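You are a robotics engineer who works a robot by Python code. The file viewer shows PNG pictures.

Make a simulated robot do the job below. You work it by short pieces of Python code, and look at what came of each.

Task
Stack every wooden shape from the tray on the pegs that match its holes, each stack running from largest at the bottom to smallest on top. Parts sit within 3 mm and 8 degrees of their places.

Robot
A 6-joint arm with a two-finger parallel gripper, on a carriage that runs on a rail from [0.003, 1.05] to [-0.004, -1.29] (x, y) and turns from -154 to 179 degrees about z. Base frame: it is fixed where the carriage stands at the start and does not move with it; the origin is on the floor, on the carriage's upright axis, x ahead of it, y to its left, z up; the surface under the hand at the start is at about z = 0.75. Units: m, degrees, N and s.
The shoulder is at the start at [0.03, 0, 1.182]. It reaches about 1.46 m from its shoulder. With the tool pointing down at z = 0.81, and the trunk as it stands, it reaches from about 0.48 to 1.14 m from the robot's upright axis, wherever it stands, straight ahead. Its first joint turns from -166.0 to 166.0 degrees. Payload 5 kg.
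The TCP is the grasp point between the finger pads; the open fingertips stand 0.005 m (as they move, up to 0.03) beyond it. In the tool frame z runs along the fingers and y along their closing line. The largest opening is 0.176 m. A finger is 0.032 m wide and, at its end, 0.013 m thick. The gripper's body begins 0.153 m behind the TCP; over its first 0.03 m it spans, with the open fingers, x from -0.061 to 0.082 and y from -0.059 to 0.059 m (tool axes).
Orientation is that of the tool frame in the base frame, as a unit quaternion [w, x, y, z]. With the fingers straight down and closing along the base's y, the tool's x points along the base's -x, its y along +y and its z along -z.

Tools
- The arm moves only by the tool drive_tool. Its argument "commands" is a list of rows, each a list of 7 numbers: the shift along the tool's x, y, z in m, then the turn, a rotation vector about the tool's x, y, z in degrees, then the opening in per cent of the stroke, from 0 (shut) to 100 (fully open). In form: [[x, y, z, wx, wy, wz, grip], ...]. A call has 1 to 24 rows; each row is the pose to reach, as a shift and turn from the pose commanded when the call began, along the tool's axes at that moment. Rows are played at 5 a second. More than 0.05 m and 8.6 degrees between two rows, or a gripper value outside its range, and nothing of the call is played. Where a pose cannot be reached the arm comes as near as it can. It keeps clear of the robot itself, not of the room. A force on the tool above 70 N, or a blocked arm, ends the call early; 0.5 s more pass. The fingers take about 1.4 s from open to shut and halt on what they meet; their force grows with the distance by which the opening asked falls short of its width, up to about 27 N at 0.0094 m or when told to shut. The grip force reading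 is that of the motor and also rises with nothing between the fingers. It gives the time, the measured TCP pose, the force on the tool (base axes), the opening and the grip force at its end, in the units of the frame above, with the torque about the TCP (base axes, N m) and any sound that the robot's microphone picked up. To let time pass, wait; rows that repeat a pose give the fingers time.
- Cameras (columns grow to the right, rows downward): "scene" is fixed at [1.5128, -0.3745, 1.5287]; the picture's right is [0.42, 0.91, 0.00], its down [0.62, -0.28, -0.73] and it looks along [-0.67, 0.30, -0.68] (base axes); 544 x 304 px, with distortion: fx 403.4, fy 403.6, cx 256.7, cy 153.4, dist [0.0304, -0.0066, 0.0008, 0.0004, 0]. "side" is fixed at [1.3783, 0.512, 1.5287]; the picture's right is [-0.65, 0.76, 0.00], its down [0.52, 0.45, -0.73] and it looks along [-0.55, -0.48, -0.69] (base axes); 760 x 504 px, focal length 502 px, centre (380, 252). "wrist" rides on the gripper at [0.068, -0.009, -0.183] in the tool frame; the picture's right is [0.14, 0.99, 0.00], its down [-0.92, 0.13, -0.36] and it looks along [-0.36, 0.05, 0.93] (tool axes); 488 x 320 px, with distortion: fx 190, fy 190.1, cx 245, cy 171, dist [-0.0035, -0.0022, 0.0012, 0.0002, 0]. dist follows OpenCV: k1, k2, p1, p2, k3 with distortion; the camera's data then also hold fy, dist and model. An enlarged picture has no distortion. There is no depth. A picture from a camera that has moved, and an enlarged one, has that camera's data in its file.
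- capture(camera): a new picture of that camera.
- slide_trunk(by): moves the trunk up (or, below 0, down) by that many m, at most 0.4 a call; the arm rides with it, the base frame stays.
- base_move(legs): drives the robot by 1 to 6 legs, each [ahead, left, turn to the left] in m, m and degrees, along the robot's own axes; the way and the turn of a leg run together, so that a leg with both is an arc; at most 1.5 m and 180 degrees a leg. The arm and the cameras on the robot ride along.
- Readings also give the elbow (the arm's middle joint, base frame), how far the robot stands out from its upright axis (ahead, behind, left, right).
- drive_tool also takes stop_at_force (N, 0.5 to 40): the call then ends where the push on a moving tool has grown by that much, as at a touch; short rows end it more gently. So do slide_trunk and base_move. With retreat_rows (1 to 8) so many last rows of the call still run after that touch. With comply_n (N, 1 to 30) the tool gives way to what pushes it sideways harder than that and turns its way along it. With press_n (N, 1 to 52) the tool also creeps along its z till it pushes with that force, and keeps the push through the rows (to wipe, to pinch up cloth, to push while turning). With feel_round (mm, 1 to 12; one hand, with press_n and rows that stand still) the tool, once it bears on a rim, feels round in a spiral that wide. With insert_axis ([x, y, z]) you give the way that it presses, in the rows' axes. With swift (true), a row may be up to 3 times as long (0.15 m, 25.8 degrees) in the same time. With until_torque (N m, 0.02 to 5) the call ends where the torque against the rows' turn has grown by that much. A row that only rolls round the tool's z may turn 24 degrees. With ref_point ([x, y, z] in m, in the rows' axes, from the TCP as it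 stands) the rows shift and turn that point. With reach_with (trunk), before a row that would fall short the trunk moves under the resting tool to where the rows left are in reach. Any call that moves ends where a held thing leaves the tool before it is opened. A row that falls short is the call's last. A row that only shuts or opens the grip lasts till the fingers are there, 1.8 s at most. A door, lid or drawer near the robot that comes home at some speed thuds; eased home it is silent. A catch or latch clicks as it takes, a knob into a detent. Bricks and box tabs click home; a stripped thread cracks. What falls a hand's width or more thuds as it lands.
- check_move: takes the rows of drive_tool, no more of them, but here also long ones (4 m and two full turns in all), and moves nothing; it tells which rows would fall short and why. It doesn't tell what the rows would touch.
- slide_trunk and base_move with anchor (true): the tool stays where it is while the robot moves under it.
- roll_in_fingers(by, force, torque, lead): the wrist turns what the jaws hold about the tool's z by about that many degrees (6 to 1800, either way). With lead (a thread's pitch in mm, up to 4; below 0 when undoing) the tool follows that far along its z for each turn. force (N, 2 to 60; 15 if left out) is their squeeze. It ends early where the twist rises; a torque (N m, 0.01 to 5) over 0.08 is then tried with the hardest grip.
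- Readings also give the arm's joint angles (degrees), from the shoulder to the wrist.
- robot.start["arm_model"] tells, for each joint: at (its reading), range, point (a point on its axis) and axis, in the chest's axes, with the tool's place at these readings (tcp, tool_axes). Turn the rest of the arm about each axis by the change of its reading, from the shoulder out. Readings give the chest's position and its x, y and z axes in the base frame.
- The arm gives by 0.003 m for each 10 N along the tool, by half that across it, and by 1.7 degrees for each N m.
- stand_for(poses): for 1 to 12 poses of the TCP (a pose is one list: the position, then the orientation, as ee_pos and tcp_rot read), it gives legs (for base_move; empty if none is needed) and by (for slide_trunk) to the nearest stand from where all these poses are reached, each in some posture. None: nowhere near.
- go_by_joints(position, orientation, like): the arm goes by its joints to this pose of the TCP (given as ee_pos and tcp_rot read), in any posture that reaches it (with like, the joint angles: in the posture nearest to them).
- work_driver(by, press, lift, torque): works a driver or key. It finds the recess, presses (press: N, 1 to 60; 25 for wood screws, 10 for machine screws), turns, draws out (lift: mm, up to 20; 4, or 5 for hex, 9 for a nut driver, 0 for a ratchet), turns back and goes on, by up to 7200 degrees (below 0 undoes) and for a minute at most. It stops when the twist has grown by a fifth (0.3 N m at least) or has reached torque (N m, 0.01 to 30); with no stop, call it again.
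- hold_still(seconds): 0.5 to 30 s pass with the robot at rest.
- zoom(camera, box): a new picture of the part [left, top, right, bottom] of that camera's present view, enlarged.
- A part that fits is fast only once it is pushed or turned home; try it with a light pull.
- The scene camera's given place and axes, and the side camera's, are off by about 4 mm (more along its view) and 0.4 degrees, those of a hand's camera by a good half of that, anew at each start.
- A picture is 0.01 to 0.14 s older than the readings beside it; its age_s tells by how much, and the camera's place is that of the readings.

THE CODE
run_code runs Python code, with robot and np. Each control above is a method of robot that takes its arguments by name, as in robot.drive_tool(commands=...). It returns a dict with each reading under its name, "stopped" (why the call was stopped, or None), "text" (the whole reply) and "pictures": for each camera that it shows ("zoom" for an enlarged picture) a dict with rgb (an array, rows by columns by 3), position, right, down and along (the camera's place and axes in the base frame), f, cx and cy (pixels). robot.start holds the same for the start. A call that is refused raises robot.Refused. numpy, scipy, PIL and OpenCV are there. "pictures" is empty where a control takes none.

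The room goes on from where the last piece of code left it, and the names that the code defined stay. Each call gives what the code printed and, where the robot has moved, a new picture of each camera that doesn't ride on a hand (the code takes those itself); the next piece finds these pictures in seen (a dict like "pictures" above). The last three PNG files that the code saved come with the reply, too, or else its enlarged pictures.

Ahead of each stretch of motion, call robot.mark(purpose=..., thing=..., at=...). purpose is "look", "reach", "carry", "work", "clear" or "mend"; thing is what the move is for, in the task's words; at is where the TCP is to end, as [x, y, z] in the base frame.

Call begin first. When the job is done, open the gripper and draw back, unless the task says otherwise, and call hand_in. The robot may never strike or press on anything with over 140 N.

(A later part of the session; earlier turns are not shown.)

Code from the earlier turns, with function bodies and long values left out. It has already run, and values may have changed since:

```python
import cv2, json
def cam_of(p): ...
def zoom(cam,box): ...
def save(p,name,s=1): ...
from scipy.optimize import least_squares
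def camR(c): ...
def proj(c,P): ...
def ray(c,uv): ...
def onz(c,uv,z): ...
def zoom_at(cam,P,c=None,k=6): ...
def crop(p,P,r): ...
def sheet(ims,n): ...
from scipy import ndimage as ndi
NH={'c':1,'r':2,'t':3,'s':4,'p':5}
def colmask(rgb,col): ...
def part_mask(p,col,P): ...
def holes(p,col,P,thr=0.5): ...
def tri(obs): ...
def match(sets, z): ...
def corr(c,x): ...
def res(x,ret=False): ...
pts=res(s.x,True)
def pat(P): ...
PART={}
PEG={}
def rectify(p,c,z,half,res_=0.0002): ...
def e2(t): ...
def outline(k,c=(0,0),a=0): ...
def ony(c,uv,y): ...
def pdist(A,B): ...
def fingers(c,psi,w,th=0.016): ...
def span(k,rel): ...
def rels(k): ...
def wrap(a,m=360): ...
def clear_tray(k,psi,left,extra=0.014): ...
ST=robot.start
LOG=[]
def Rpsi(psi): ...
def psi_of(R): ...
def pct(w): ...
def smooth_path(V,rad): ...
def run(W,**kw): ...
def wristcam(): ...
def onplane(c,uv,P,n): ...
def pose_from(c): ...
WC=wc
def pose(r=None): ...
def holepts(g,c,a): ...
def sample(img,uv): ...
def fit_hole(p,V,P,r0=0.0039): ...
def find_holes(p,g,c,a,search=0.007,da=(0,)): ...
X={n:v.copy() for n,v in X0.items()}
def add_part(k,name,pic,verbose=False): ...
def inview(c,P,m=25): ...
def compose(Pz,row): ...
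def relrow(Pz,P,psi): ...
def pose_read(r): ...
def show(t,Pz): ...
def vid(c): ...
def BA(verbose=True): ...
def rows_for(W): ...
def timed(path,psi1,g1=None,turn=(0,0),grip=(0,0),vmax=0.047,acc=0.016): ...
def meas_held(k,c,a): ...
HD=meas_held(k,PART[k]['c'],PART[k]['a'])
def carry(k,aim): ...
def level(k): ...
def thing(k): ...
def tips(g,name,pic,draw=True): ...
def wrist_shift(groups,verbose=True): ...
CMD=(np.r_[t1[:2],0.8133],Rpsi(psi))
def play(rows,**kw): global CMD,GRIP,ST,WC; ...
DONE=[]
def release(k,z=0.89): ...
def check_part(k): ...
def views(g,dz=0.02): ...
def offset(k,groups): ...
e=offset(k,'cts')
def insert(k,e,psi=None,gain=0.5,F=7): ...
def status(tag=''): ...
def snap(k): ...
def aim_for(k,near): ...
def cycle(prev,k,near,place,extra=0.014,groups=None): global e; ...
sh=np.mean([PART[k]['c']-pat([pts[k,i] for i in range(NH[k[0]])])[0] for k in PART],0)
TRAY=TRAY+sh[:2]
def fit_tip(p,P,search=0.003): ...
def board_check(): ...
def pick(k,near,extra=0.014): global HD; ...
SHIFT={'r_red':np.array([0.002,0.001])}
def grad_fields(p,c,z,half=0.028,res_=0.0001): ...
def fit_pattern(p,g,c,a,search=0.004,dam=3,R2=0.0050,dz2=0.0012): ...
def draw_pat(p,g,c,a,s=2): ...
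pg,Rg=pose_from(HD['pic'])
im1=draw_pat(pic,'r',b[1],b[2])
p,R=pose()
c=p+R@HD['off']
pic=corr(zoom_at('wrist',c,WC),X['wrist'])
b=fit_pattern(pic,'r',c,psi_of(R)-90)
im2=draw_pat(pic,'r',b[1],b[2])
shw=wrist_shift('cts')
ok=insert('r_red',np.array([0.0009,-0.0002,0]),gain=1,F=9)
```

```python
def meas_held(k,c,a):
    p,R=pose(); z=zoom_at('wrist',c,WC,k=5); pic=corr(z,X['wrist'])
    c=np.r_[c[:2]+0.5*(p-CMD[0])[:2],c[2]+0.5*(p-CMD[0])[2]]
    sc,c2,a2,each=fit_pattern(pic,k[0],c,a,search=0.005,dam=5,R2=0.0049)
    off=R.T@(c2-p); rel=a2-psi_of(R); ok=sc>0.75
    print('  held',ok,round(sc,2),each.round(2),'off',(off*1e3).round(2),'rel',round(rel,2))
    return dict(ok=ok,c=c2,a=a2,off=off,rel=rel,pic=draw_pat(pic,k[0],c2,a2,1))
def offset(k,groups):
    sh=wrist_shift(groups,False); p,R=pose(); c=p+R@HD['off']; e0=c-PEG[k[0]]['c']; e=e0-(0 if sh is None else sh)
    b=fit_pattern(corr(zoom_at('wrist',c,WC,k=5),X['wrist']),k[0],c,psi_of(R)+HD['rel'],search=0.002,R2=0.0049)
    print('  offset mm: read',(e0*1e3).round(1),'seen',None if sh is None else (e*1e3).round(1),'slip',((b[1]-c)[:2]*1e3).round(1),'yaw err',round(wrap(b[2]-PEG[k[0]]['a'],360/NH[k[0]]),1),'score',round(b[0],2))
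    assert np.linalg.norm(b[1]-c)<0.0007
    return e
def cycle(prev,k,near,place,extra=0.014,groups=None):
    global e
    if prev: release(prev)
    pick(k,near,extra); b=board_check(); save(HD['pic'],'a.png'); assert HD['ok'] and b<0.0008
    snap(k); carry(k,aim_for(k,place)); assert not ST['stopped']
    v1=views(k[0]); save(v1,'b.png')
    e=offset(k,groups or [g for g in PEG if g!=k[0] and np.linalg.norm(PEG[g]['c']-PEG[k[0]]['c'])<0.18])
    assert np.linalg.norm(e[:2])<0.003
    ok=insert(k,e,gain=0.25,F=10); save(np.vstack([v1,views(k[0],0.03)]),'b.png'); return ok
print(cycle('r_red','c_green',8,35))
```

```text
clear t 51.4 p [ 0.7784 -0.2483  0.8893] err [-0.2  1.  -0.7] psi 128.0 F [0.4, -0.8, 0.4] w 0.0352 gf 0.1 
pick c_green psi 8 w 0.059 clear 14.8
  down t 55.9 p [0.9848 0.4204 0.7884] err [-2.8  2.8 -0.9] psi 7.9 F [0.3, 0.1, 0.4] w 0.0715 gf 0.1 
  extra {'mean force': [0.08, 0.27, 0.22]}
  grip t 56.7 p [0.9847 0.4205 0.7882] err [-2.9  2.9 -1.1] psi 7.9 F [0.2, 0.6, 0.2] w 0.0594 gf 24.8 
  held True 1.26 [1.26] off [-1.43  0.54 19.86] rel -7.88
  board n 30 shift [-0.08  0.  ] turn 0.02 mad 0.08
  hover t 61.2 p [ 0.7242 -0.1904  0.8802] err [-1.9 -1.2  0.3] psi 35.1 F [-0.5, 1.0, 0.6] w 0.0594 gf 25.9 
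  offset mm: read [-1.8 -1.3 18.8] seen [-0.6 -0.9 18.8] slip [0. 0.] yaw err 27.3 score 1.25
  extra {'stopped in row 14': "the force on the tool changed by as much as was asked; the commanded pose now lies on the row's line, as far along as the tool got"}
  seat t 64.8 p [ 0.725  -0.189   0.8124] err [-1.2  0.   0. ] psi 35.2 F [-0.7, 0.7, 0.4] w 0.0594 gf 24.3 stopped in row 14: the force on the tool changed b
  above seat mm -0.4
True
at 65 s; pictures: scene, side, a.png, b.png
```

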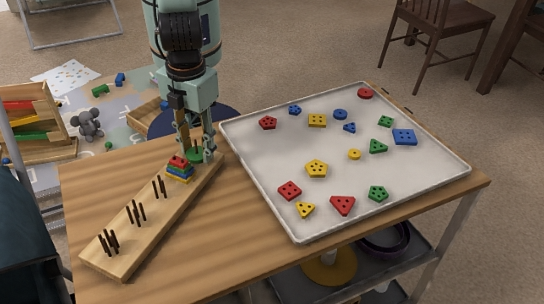

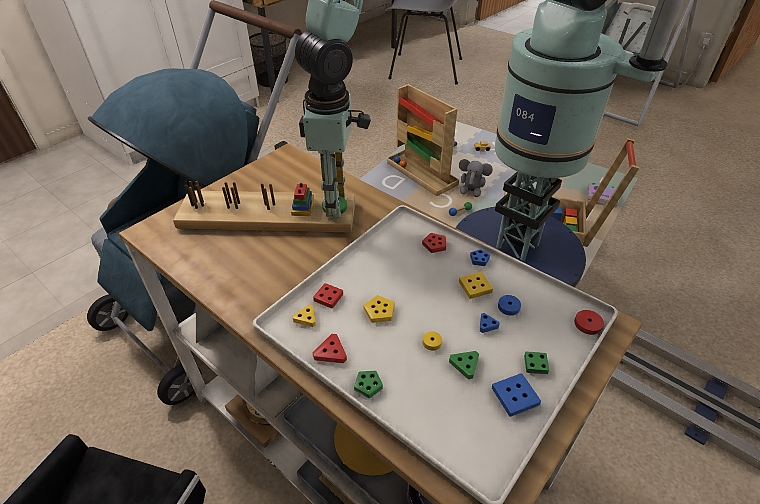

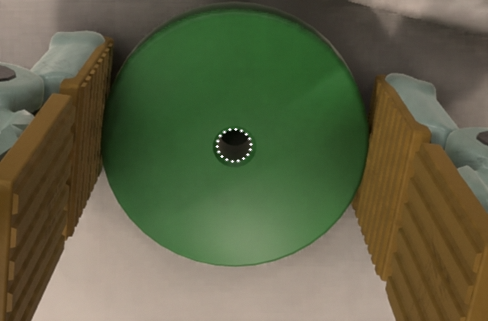

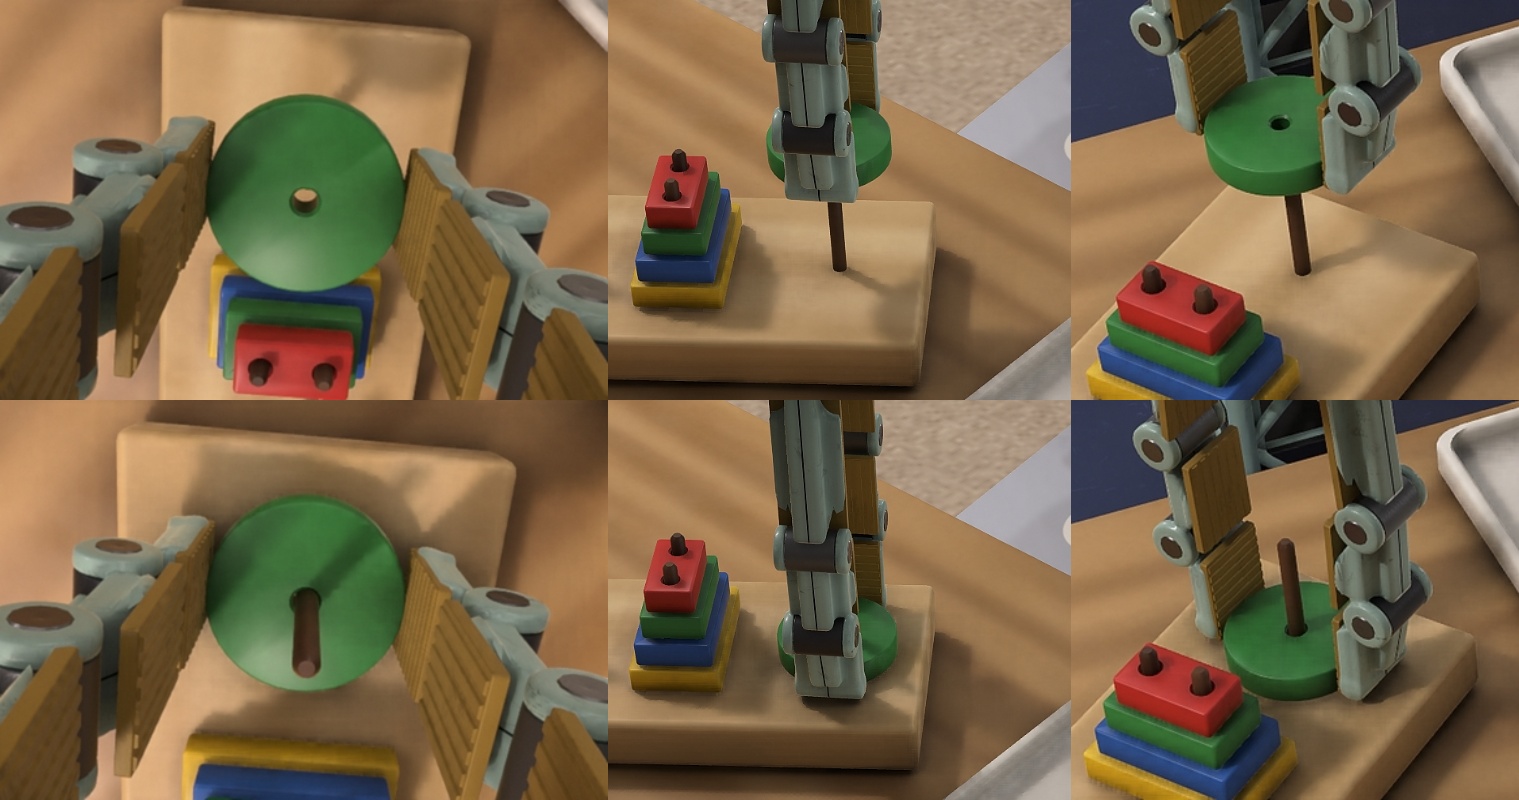

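```python
_n=0
def resync(gain=0.4):
    global CMD,_n
    E=np.array([l['act'][0]-l['cmd'][0] for l in LOG[max(_n,len(LOG)-10):] if 'cmd' in l]); _n=len(LOG)
    d=gain*E.mean(0); d[2]=0; CMD=(CMD[0]+d,CMD[1]); print('resync',(d*1e3).round(2))
resync(0.5)
SHIFT['c_red']=np.array([0.0015,-0.0005])
print(cycle('c_green','c_red',2,30))
```

```text
resync [-0.57  0.5   0.  ]
  clear t 66.6 p [ 0.7246 -0.1896  0.8916] err [-1.1 -1.1  1.6] psi 35.0 F [-0.1, 0.1, 0.3] w 0.0719 gf 0.0 
pick c_red psi 2 w 0.051 clear 6.6
  down t 70.7 p [0.6503 0.4162 0.788 ] err [-2.7 -1.6 -1.3] psi 2.1 F [-1.4, -1.4, 0.4] w 0.0661 gf 0.1 
  extra {'mean force': [0.48, 0.12, -0.07]}
  grip t 71.5 p [0.6504 0.4165 0.7882] err [-2.5 -1.3 -1.1] psi 2.1 F [-0.5, 0.0, 0.8] w 0.0515 gf 23.9 
  held True 1.3 [1.3] off [ 1.39  0.68 19.86] rel -2.11
  board n 30 shift [ 0.02 -0.01] turn -0.0 mad 0.09
  hover t 75.8 p [ 0.7254 -0.1928  0.8804] err [-2.1 -1.2  0.4] psi 30.1 F [0.0, -0.5, -0.6] w 0.0515 gf 24.1 
  offset mm: read [-2.1 -1.3 18.9] seen [-0.9 -1.  18.9] slip [-0.  0.] yaw err 28.1 score 1.31
  extra {'stopped in row 12': "the force on the tool changed by as much as was asked; the commanded pose now lies on the row's line, as far along as the tool got"}
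  seat t 79.0 p [ 0.7268 -0.191   0.8255] err [-0.9  0.4  0. ] psi 30.0 F [1.4, -0.2, 0.5] w 0.0515 gf 23.7 stopped in row 12: the force on the tool changed b
  above seat mm -0.4
True
at 79 s; pictures: scene, side, a.png, b.png
```

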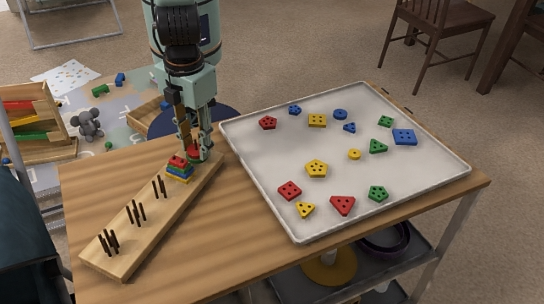

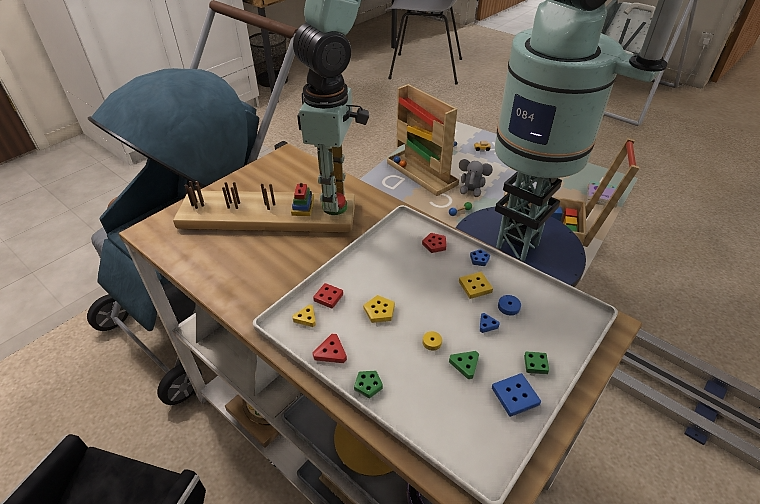

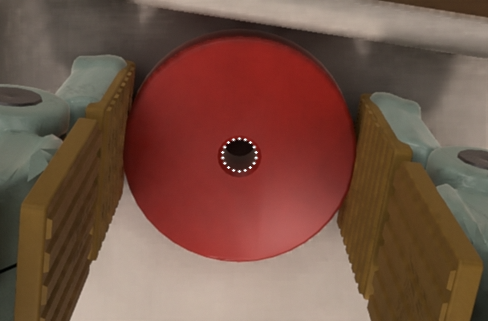

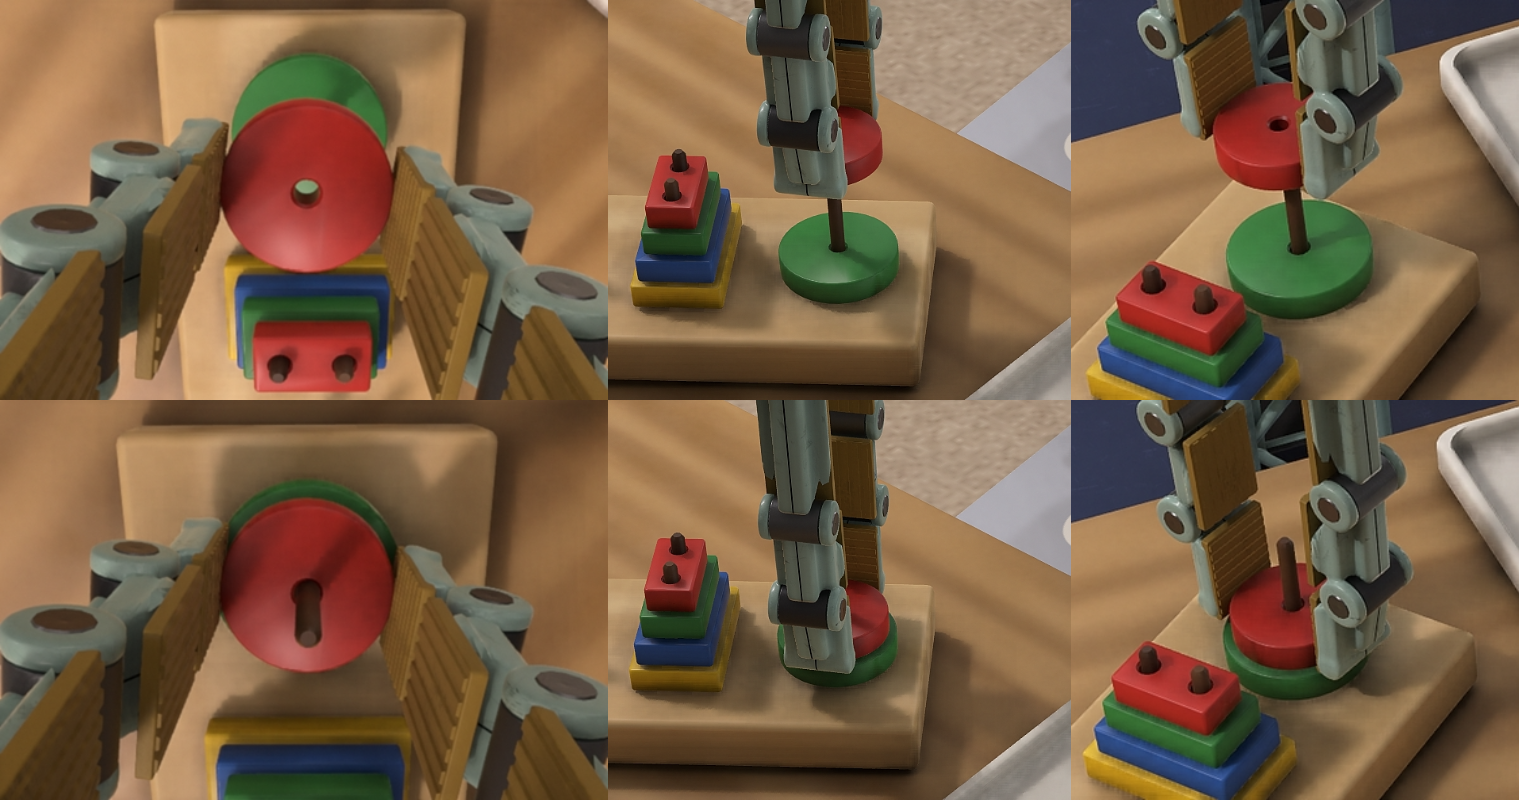

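```python
def resync(gain=0.3):
    global CMD
    d=gain*np.r_[e[:2],0]; CMD=(CMD[0]+d,CMD[1])
resync(0.5)
ok=cycle('c_red','c_blue',38,35); print(ok)
if ok:
    import shutil; shutil.copy('b.png','c.png'); resync(); print(cycle('c_blue','c_yellow',25,35))
```

```text
clear t 80.9 p [ 0.7262 -0.1913  0.8879] err [-1.   0.6 -2.1] psi 30.0 F [1.1, 0.7, 0.1] w 0.0637 gf 0.1 
pick c_blue psi 38 w 0.043 clear 11.6
  down t 84.3 p [0.7122 0.2785 0.7882] err [-0.5 -0.7 -1.1] psi 38.1 F [-0.6, 0.2, -0.2] w 0.0576 gf 0.0 
  extra {'mean force': [-0.06, -0.02, 0.1]}
  grip t 85.0 p [0.7126 0.2769 0.7874] err [-0.1 -2.3 -1.9] psi 38.0 F [-0.4, 0.3, 0.2] w 0.0441 gf 24.3 
  held True 1.24 [1.24] off [ 2.39  0.68 19.45] rel -38.0
  board n 30 shift [-0.11 -0.1 ] turn 0.03 mad 0.09
  hover t 88.8 p [ 0.7291 -0.1917  0.8797] err [1.1 0.9 0.2] psi 35.1 F [0.5, 0.3, -0.7] w 0.0441 gf 24.4 
  offset mm: read [ 1.1  0.9 18.7] seen [ 0.4 -1.  18.7] slip [-0.  0.] yaw err -2.8 score 1.29
  extra {'stopped in row 9': "the force on the tool changed by as much as was asked; the commanded pose now lies on the row's line, as far along as the tool got"}
  seat t 91.4 p [ 0.7262 -0.192   0.8382] err [-1.7  0.4  0. ] psi 35.1 F [0.4, -0.5, 1.0] w 0.0441 gf 24.2 stopped in row 9: the force on the tool changed by
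  above seat mm -0.2
True
  clear t 93.3 p [ 0.7269 -0.1918  0.8903] err [-1.1  0.9  0.3] psi 35.0 F [-0.1, -0.7, -0.4] w 0.0561 gf 0.0 
pick c_yellow psi 25 w 0.0349 clear 21.7
  down t 96.6 p [0.8807 0.2149 0.7887] err [-2.4  0.9 -0.6] psi 25.0 F [0.1, -0.1, -0.4] w 0.05 gf 0.0 
  extra {'mean force': [0.1, 0.16, -0.02]}
  grip t 97.3 p [0.8807 0.215  0.7889] err [-2.4  0.9 -0.4] psi 25.0 F [-0.1, -0.5, -0.1] w 0.0362 gf 23.9 
  held True 1.33 [1.33] off [ 0.11  0.66 20.21] rel -25.03
  board n 30 shift [-0.1   0.01] turn 0.02 mad 0.1
  hover t 100.9 p [ 0.7257 -0.1897  0.8797] err [-0.9  1.1 -0.6] psi 34.9 F [0.5, 0.3, -0.8] w 0.0362 gf 24.2 
  offset mm: read [-0.9  1.  17.9] seen [ 0.3 -0.  17.9] slip [-0.  0.] yaw err 9.9 score 1.28
  extra {'stopped in row 6': "the force on the tool changed by as much as was asked; the commanded pose now lies on the row's line, as far along as the tool got"}
  seat t 103.0 p [ 0.7261 -0.1906  0.8535] err [-0.4  0.1  0. ] psi 35.1 F [-0.2, 1.1, 0.9] w 0.0362 gf 24.6 stopped in row 6: the force on the tool changed by
  above seat mm 1.3
True
at 103 s; pictures: scene, side, c.png, a.png, b.png
```

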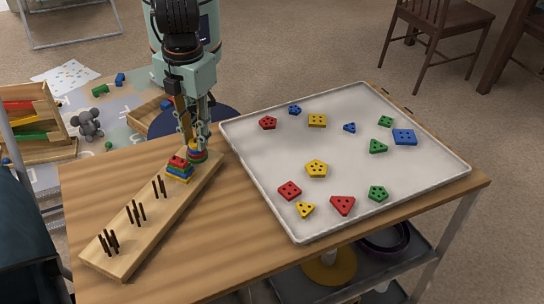

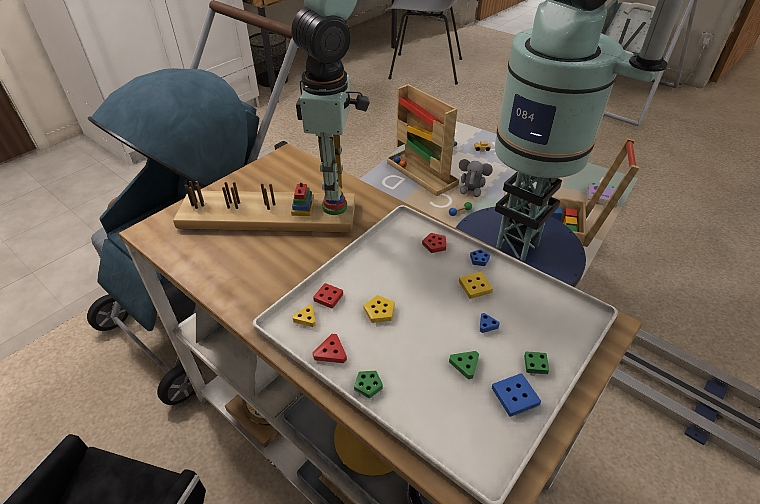

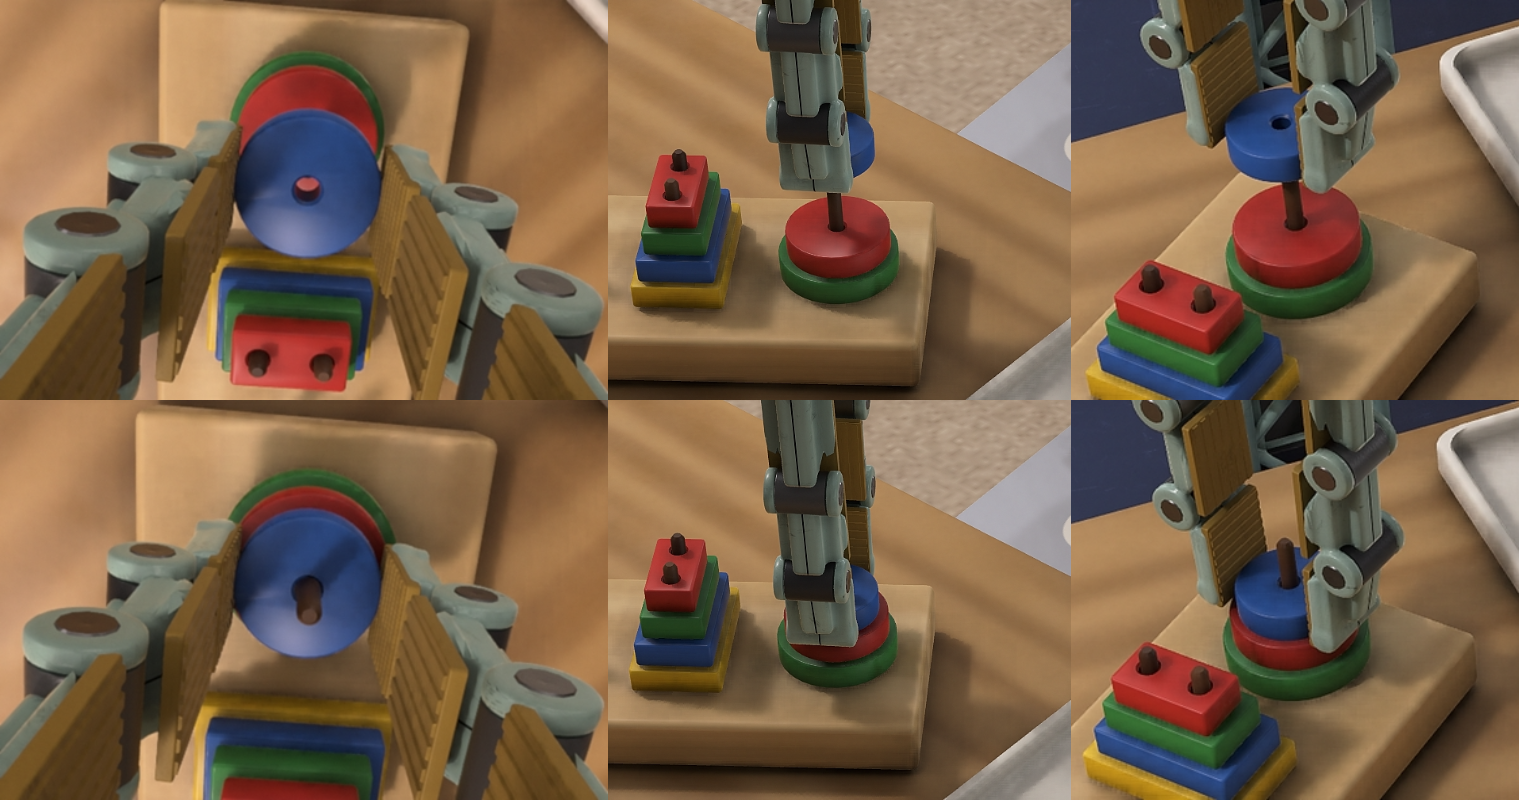

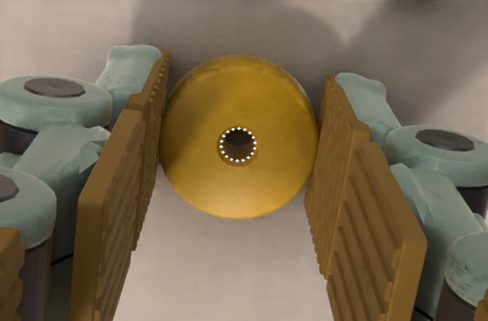

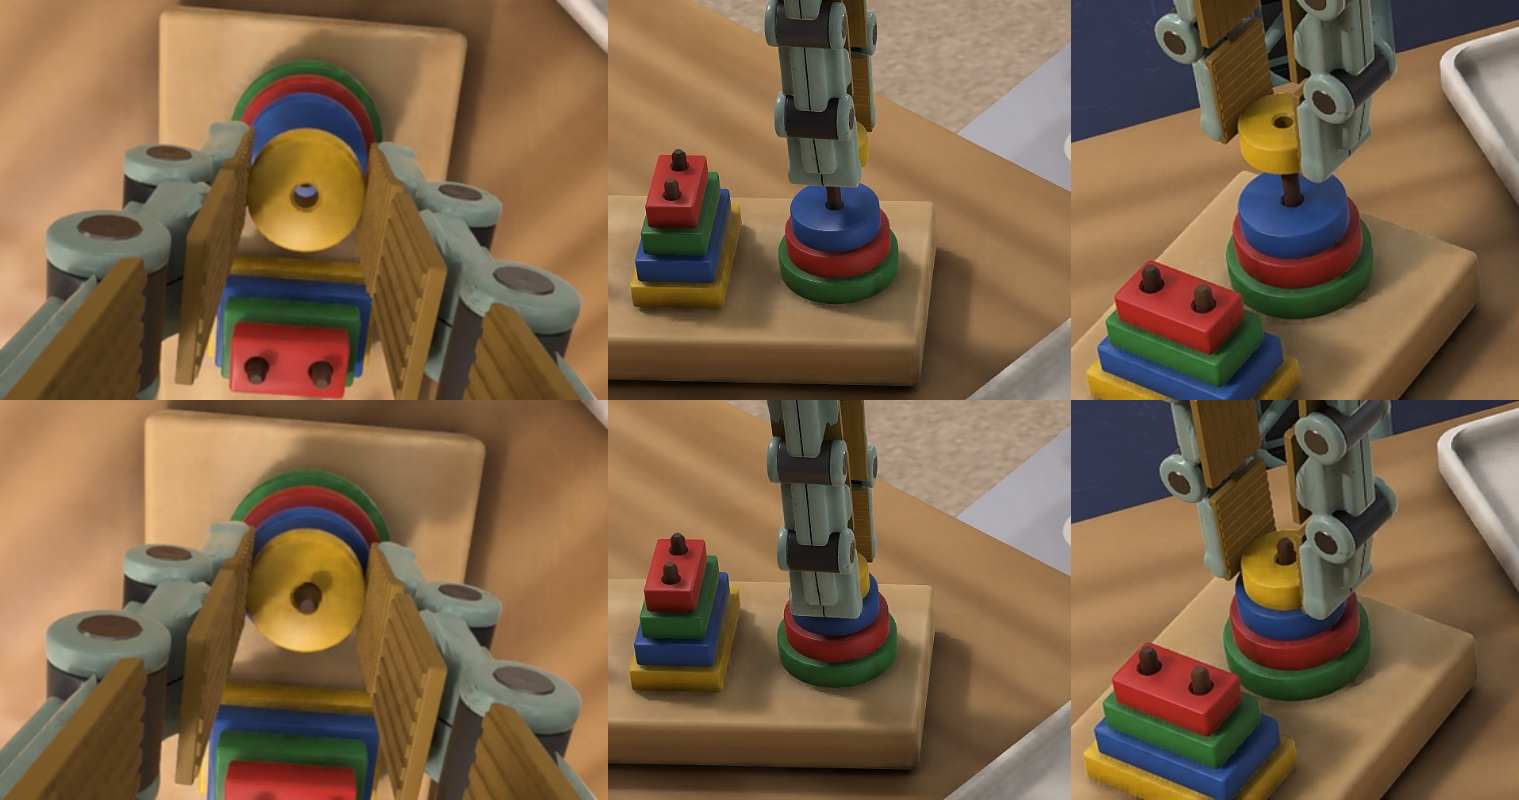

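```python
resync(); print(cycle('c_yellow','t_red',93,38))
```

```text
clear t 104.4 p [ 0.7244 -0.191   0.8894] err [-2.2 -0.3 -0.6] psi 35.0 F [-0.7, 0.5, 0.9] w 0.0482 gf 0.0 
pick t_red psi 93.3 w 0.0549 clear 15.1
  down t 107.6 p [1.0222 0.0913 0.7874] err [ 1.2  0.3 -1.9] psi 93.2 F [-0.5, -0.1, -0.8] w 0.0677 gf 0.1 
  extra {'mean force': [-0.17, 0.13, 0.19]}
  grip t 108.4 p [1.0222 0.0912 0.7878] err [ 1.2  0.2 -1.5] psi 93.2 F [0.2, 0.2, 0.4] w 0.0552 gf 21.9 
  held True 1.16 [1.1  1.16 1.21] off [ 1.45 -5.82 19.63] rel -119.87
  board n 27 shift [-0.03 -0.08] turn 0.03 mad 0.07
  hover t 111.9 p [ 0.8292 -0.3129  0.8785] err [-1.1 -1.1 -1.3] psi 38.5 F [0.3, -0.2, -0.5] w 0.0552 gf 21.5 
  offset mm: read [-1.1 -1.1 17.2] seen [ 0.  -2.5 17.2] slip [-0.  0.] yaw err 0.2 score 1.26
  extra {'stopped in row 14': "the force on the tool changed by as much as was asked; the commanded pose now lies on the row's line, as far along as the tool got"}
  seat t 115.5 p [ 0.8298 -0.3123  0.8124] err [-0.5 -1.1  0. ] psi 38.5 F [2.1, 0.7, 0.8] w 0.0552 gf 21.8 stopped in row 14: the force on the tool changed b
  above seat mm -0.3
True
at 116 s; pictures: scene, side, a.png, b.png
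```

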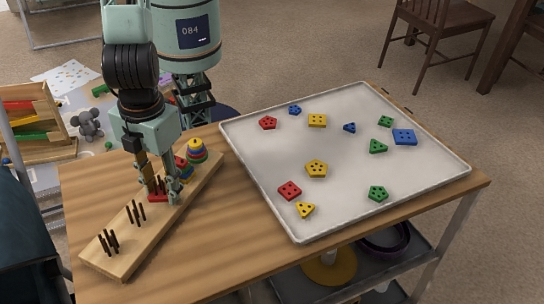

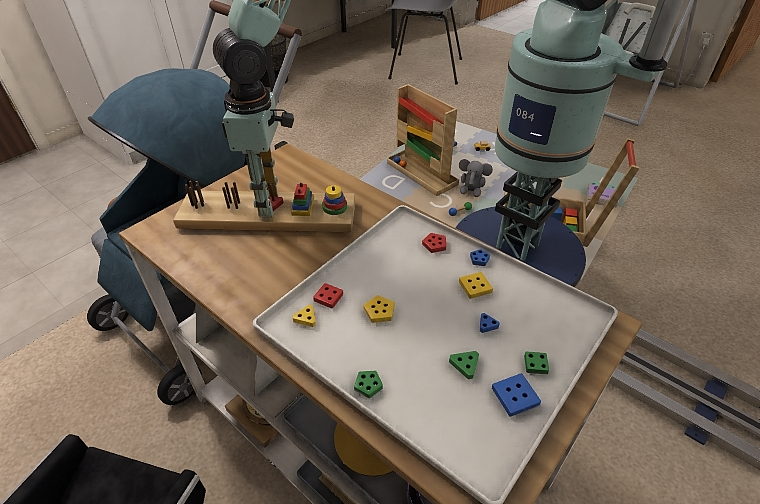

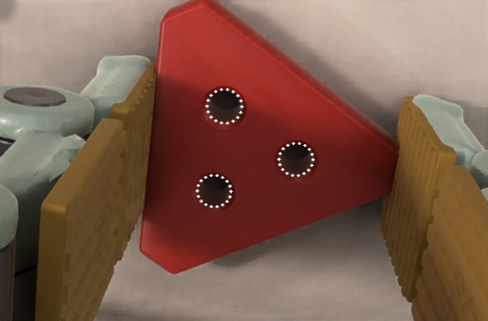

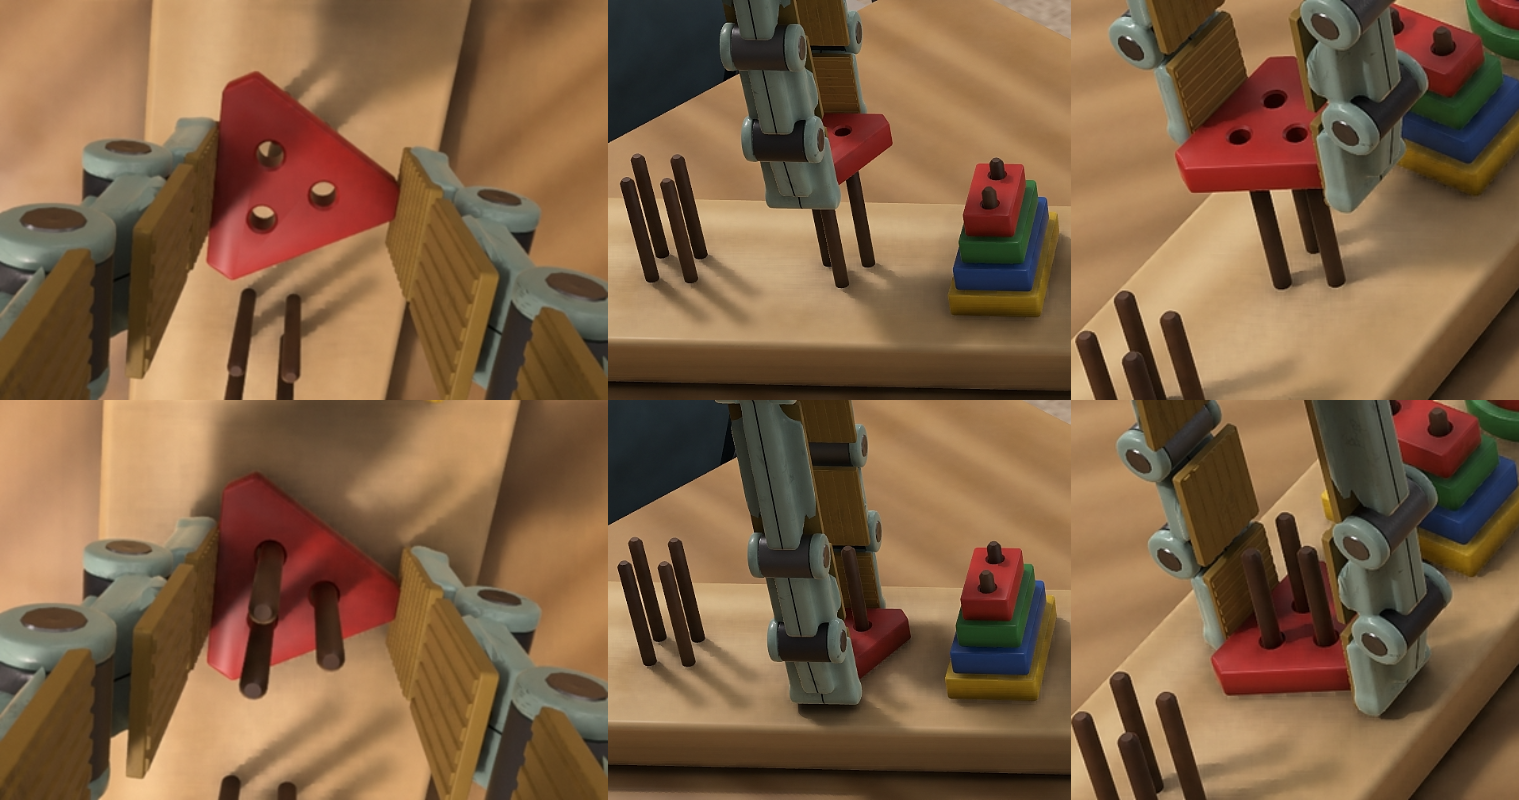

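```python
resync(); print(cycle('t_red','t_green',51,38))
```

```text
clear t 117.6 p [ 0.8293 -0.3115  0.8881] err [-1.   0.5 -1.9] psi 38.4 F [0.2, 0.4, 0.3] w 0.0668 gf 0.0 
pick t_green psi 50.6 w 0.0482 clear 14.0
  down t 121.6 p [0.8877 0.2955 0.7883] err [ 0.1  2.3 -1. ] psi 50.6 F [0.7, 0.2, -0.1] w 0.0617 gf 0.1 
  extra {'mean force': [-0.12, -0.08, -0.09]}
  grip t 122.1 p [0.8878 0.2955 0.7882] err [ 0.2  2.3 -1.1] psi 50.6 F [-0.2, 0.5, 0.0] w 0.0489 gf 22.2 
  held True 1.14 [1.11 1.2  1.11] off [-0.21 -5.02 19.88] rel -0.03
  board n 30 shift [-0.25 -0.1 ] turn -0.03 mad 0.08
  hover t 126.4 p [ 0.8278 -0.31    0.8806] err [-0.7  1.1  0.7] psi 38.3 F [0.5, 0.6, -1.2] w 0.0489 gf 22.6 
  offset mm: read [-0.7  1.  19.2] seen [ 0.5  0.5 19.2] slip [-0.1 -0. ] yaw err -0.3 score 1.2
  seat t 129.1 p [ 0.8279 -0.3102  0.8257] err [-0.4  1.   1. ] psi 38.3 F [2.2, -1.3, 4.0] w 0.0489 gf 22.8 
  above seat mm -0.7
True
at 129 s; pictures: scene, side, a.png, b.png
```

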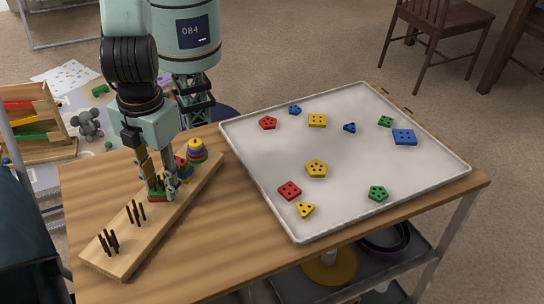

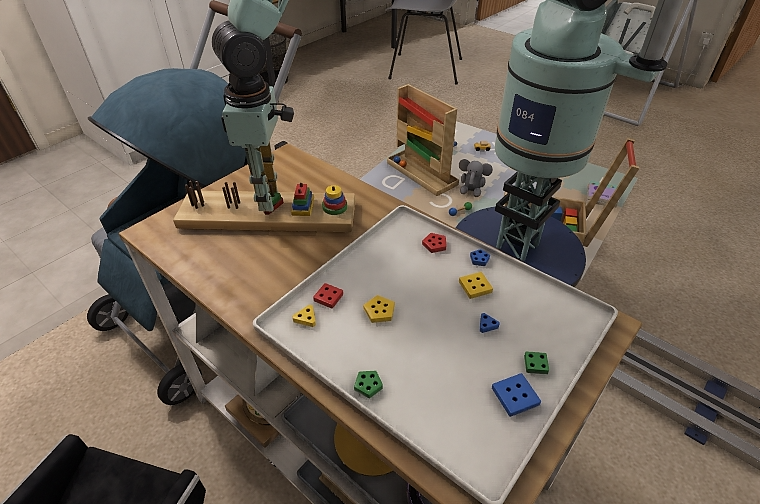

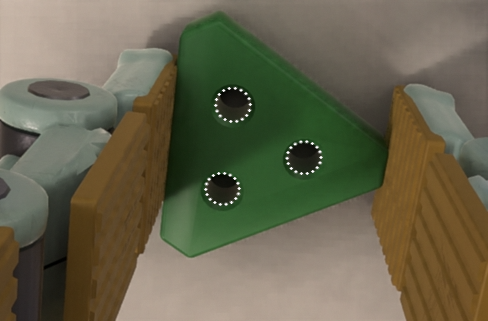

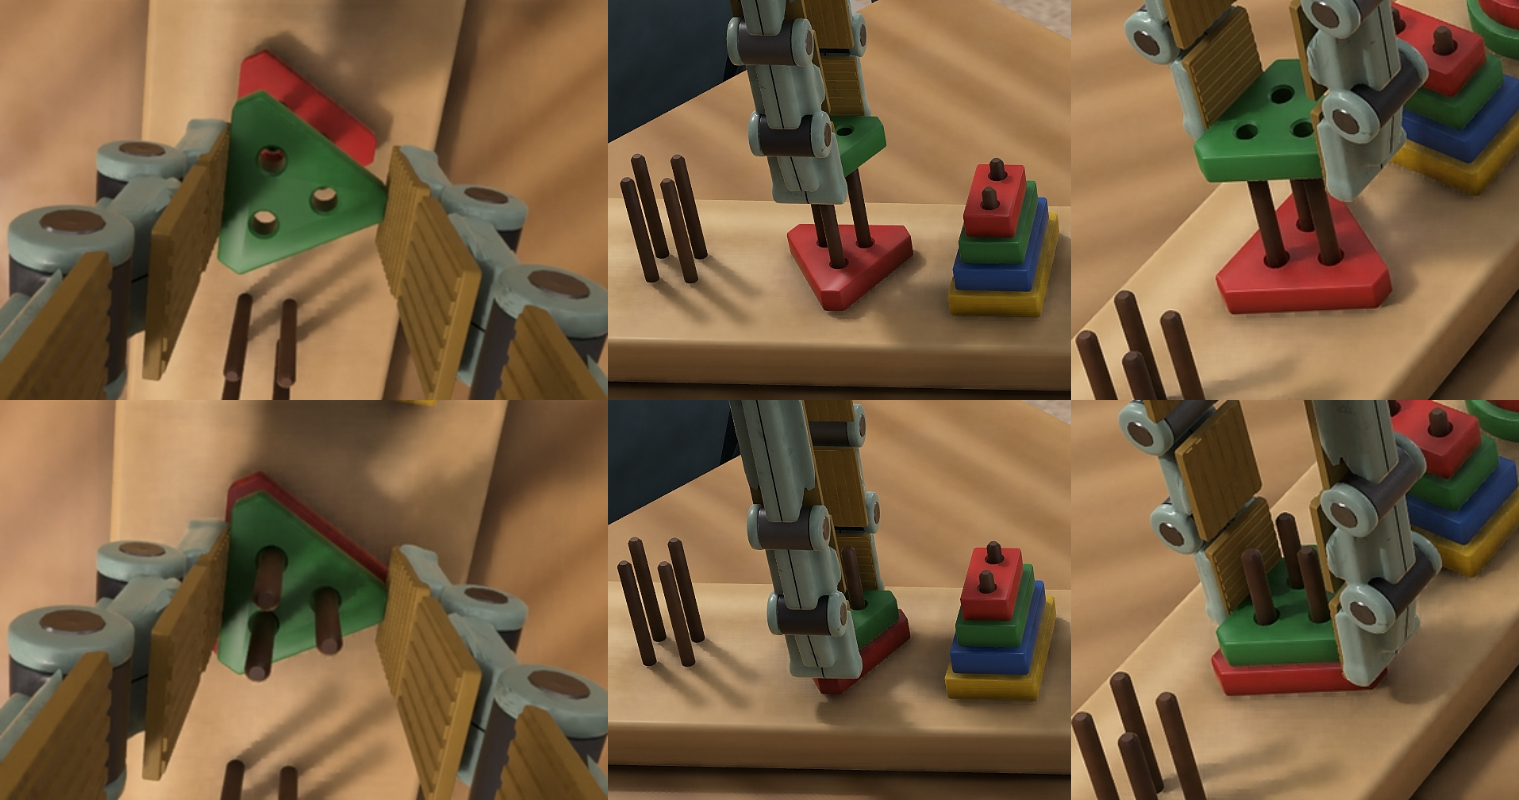

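```python
resync(); ok=cycle('t_green','t_yellow',83,38); print(ok)
if ok:
    shutil.copy('b.png','c.png'); resync(); print(cycle('t_yellow','t_blue',-1,38))
```

```text
clear t 131.3 p [ 0.828  -0.3089  0.889 ] err [-0.5  2.1 -1. ] psi 38.4 F [0.0, -0.4, 0.6] w 0.0607 gf 0.1 
pick t_yellow psi 83.0 w 0.0418 clear 21.6
  down t 134.2 p [ 0.9963 -0.0034  0.7877] err [-0.2  0.7 -1.6] psi 83.0 F [0.2, 0.0, -0.8] w 0.055 gf 0.1 
  extra {'mean force': [-0.09, -0.34, 0.33]}
  grip t 135.0 p [ 0.9961 -0.0022  0.7907] err [-0.4  2.   1.4] psi 82.9 F [-0.3, 0.4, 1.0] w 0.0422 gf 22.4 
  held True 1.2 [1.2  1.17 1.23] off [-0.29 -4.2  21.11] rel -119.37
  board n 27 shift [-0.11  0.04] turn 0.02 mad 0.1
  hover t 138.1 p [ 0.827  -0.3113  0.8812] err [-0.6  0.2 -0. ] psi 38.2 F [0.2, -0.5, -0.3] w 0.0422 gf 22.2 
  offset mm: read [-0.6  0.2 18.5] seen [-0.3  0.4 18.5] slip [0.  0.1] yaw err 0.6 score 1.22
  extra {'stopped in row 9': "the force on the tool changed by as much as was asked; the commanded pose now lies on the row's line, as far along as the tool got"}
  seat t 140.7 p [ 0.8276 -0.3108  0.8399] err [-0.1  0.8  0. ] psi 38.2 F [0.9, -0.3, 0.7] w 0.0422 gf 22.5 stopped in row 9: the force on the tool changed by
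  above seat mm -0.2
True
  clear t 142.3 p [ 0.8275 -0.3118  0.8909] err [-0.1 -0.4  0.9] psi 38.1 F [-0.1, 0.8, 0.2] w 0.0545 gf 0.0 
pick t_blue psi -1.1 w 0.0352 clear 40.8
  down t 146.3 p [0.7834 0.2731 0.7898] err [-1.3  2.2  0.5] psi -1.2 F [0.3, -0.2, -0.8] w 0.0511 gf 0.0 
  extra {'mean force': [-0.16, 0.04, -0.17]}
  grip t 147.1 p [0.7833 0.2731 0.79  ] err [-1.4  2.2  0.7] psi -1.2 F [0.0, 0.2, -0.8] w 0.0355 gf 23.1 
  held True 1.25 [1.26 1.25 1.25] off [-0.53 -3.33 20.75] rel 0.11
  board n 30 shift [-0.09  0.06] turn -0.0 mad 0.09
  hover t 151.2 p [ 0.8251 -0.3093  0.8817] err [-1.6  2.5  0.9] psi 38.2 F [-0.7, 0.4, 0.2] w 0.0355 gf 23.1 
  offset mm: read [-1.6  2.4 19.4] seen [-2.3  3.2 19.4] slip [ 0. -0.] yaw err -0.1 score 1.18
Traceback (most recent call last):
  File "code30", line 4, in <module>
    shutil.copy('b.png','c.png'); resync(); print(cycle('t_yellow','t_blue',-1,38))
                                                  ~~~~~^^^^^^^^^^^^^^^^^^^^^^^^^^^
  File "code25", line 22, in cycle
    assert np.linalg.norm(e[:2])<0.003
           ^^^^^^^^^^^^^^^^^^^^^^^^^^^
AssertionError
at 151 s; pictures: scene, side, c.png, a.png, b.png
```

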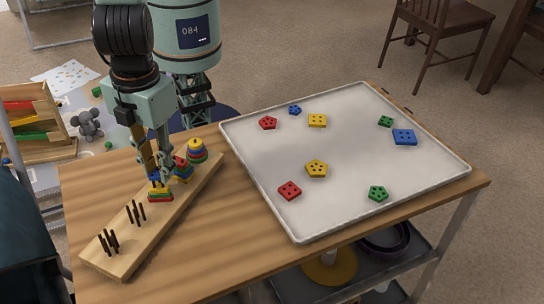

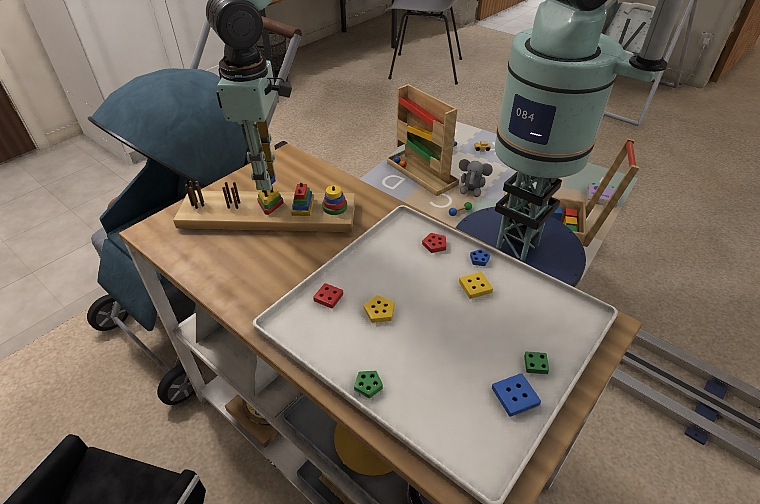

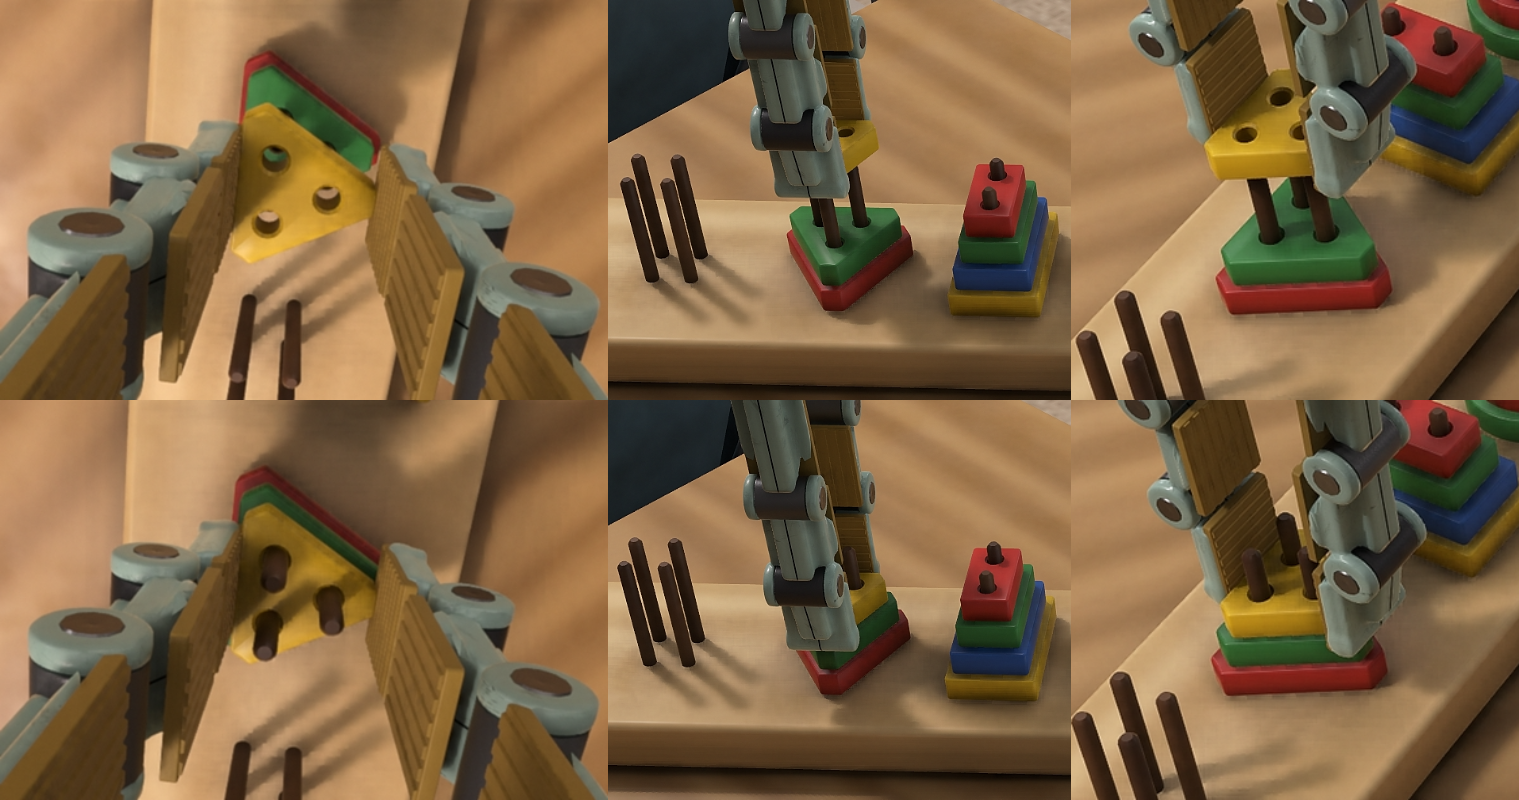

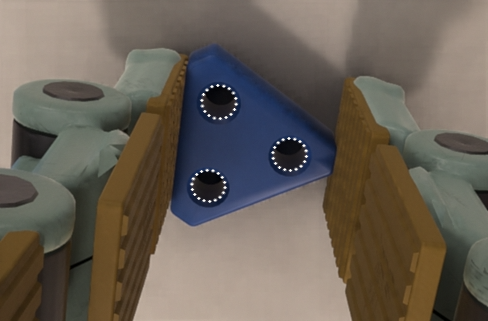

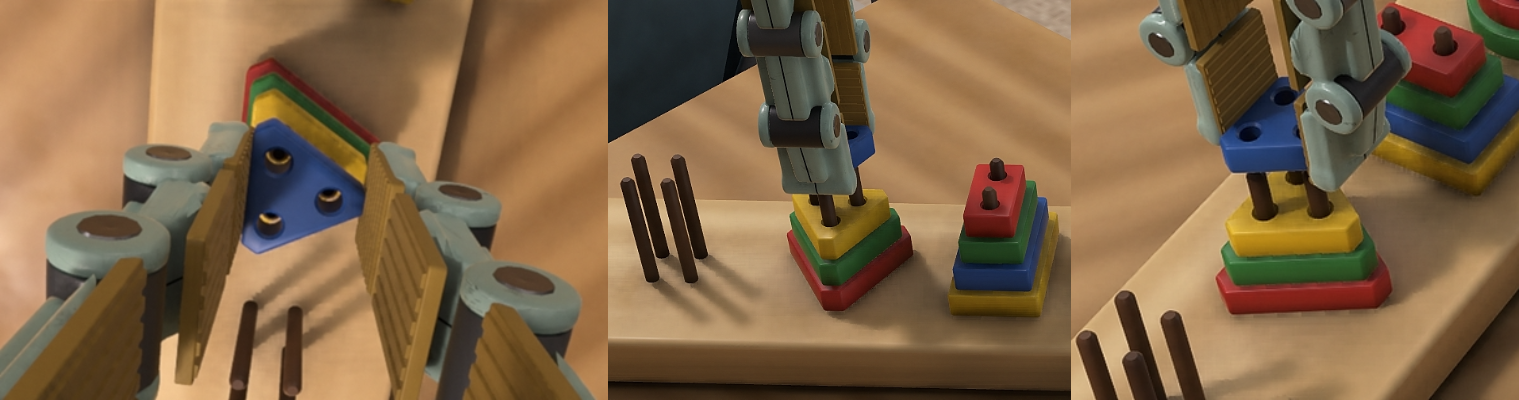

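```python
k='t_blue'; WC=wristcam(); status(); e=offset(k,'rs'); wrist_shift('rs')
p,R=pose(); c=p+R@HD['off']
bb=fit_pattern(corr(zoom_at('scene',c),X['scene']),'t',c,psi_of(R)+HD['rel'],dam=0.5); print(bb[0],(bb[1]-PEG['t']['c'])*1e3,bb[3])
E=np.array([l['act'][0]-l['cmd'][0] for l in LOG if 'cmd' in l])*1e3
print(E.mean(0),E.std(0),[np.corrcoef(E[1:,i],E[:-1,i])[0,1] for i in range(3)])
```

```text
t 151.2 p [ 0.8251 -0.3093  0.8817] err [-1.6  2.5  0.9] psi 38.2 F [-0.7, 0.4, 0.2] w 0.0355 gf 23.1 
  offset mm: read [-1.6  2.4 19.4] seen [-2.4  3.2 19.4] slip [ 0. -0.] yaw err -0.1 score 1.18
    r [(0.29, [-1.3, -1.7]), (0.55, [0.0, 0.6])]
    s [(0.42, [1.0, -0.8]), (0.4, [0.9, -0.5]), (0.57, [0.7, -0.8]), (0.56, [0.8, -1.0])]
0.949195292662916 [ 0.82211839  1.41016447 19.39549652] [0.40323325 1.20053298 1.24381965]
[-0.75419117  0.36717181 -0.21085541] [1.0919062  1.28125012 0.96430137] [0.40244024875139467, 0.4162497707168984, 0.23940210934713602]
at 151 s; pictures: 509_zoom.png, 510_zoom.png, 511_zoom.png
```

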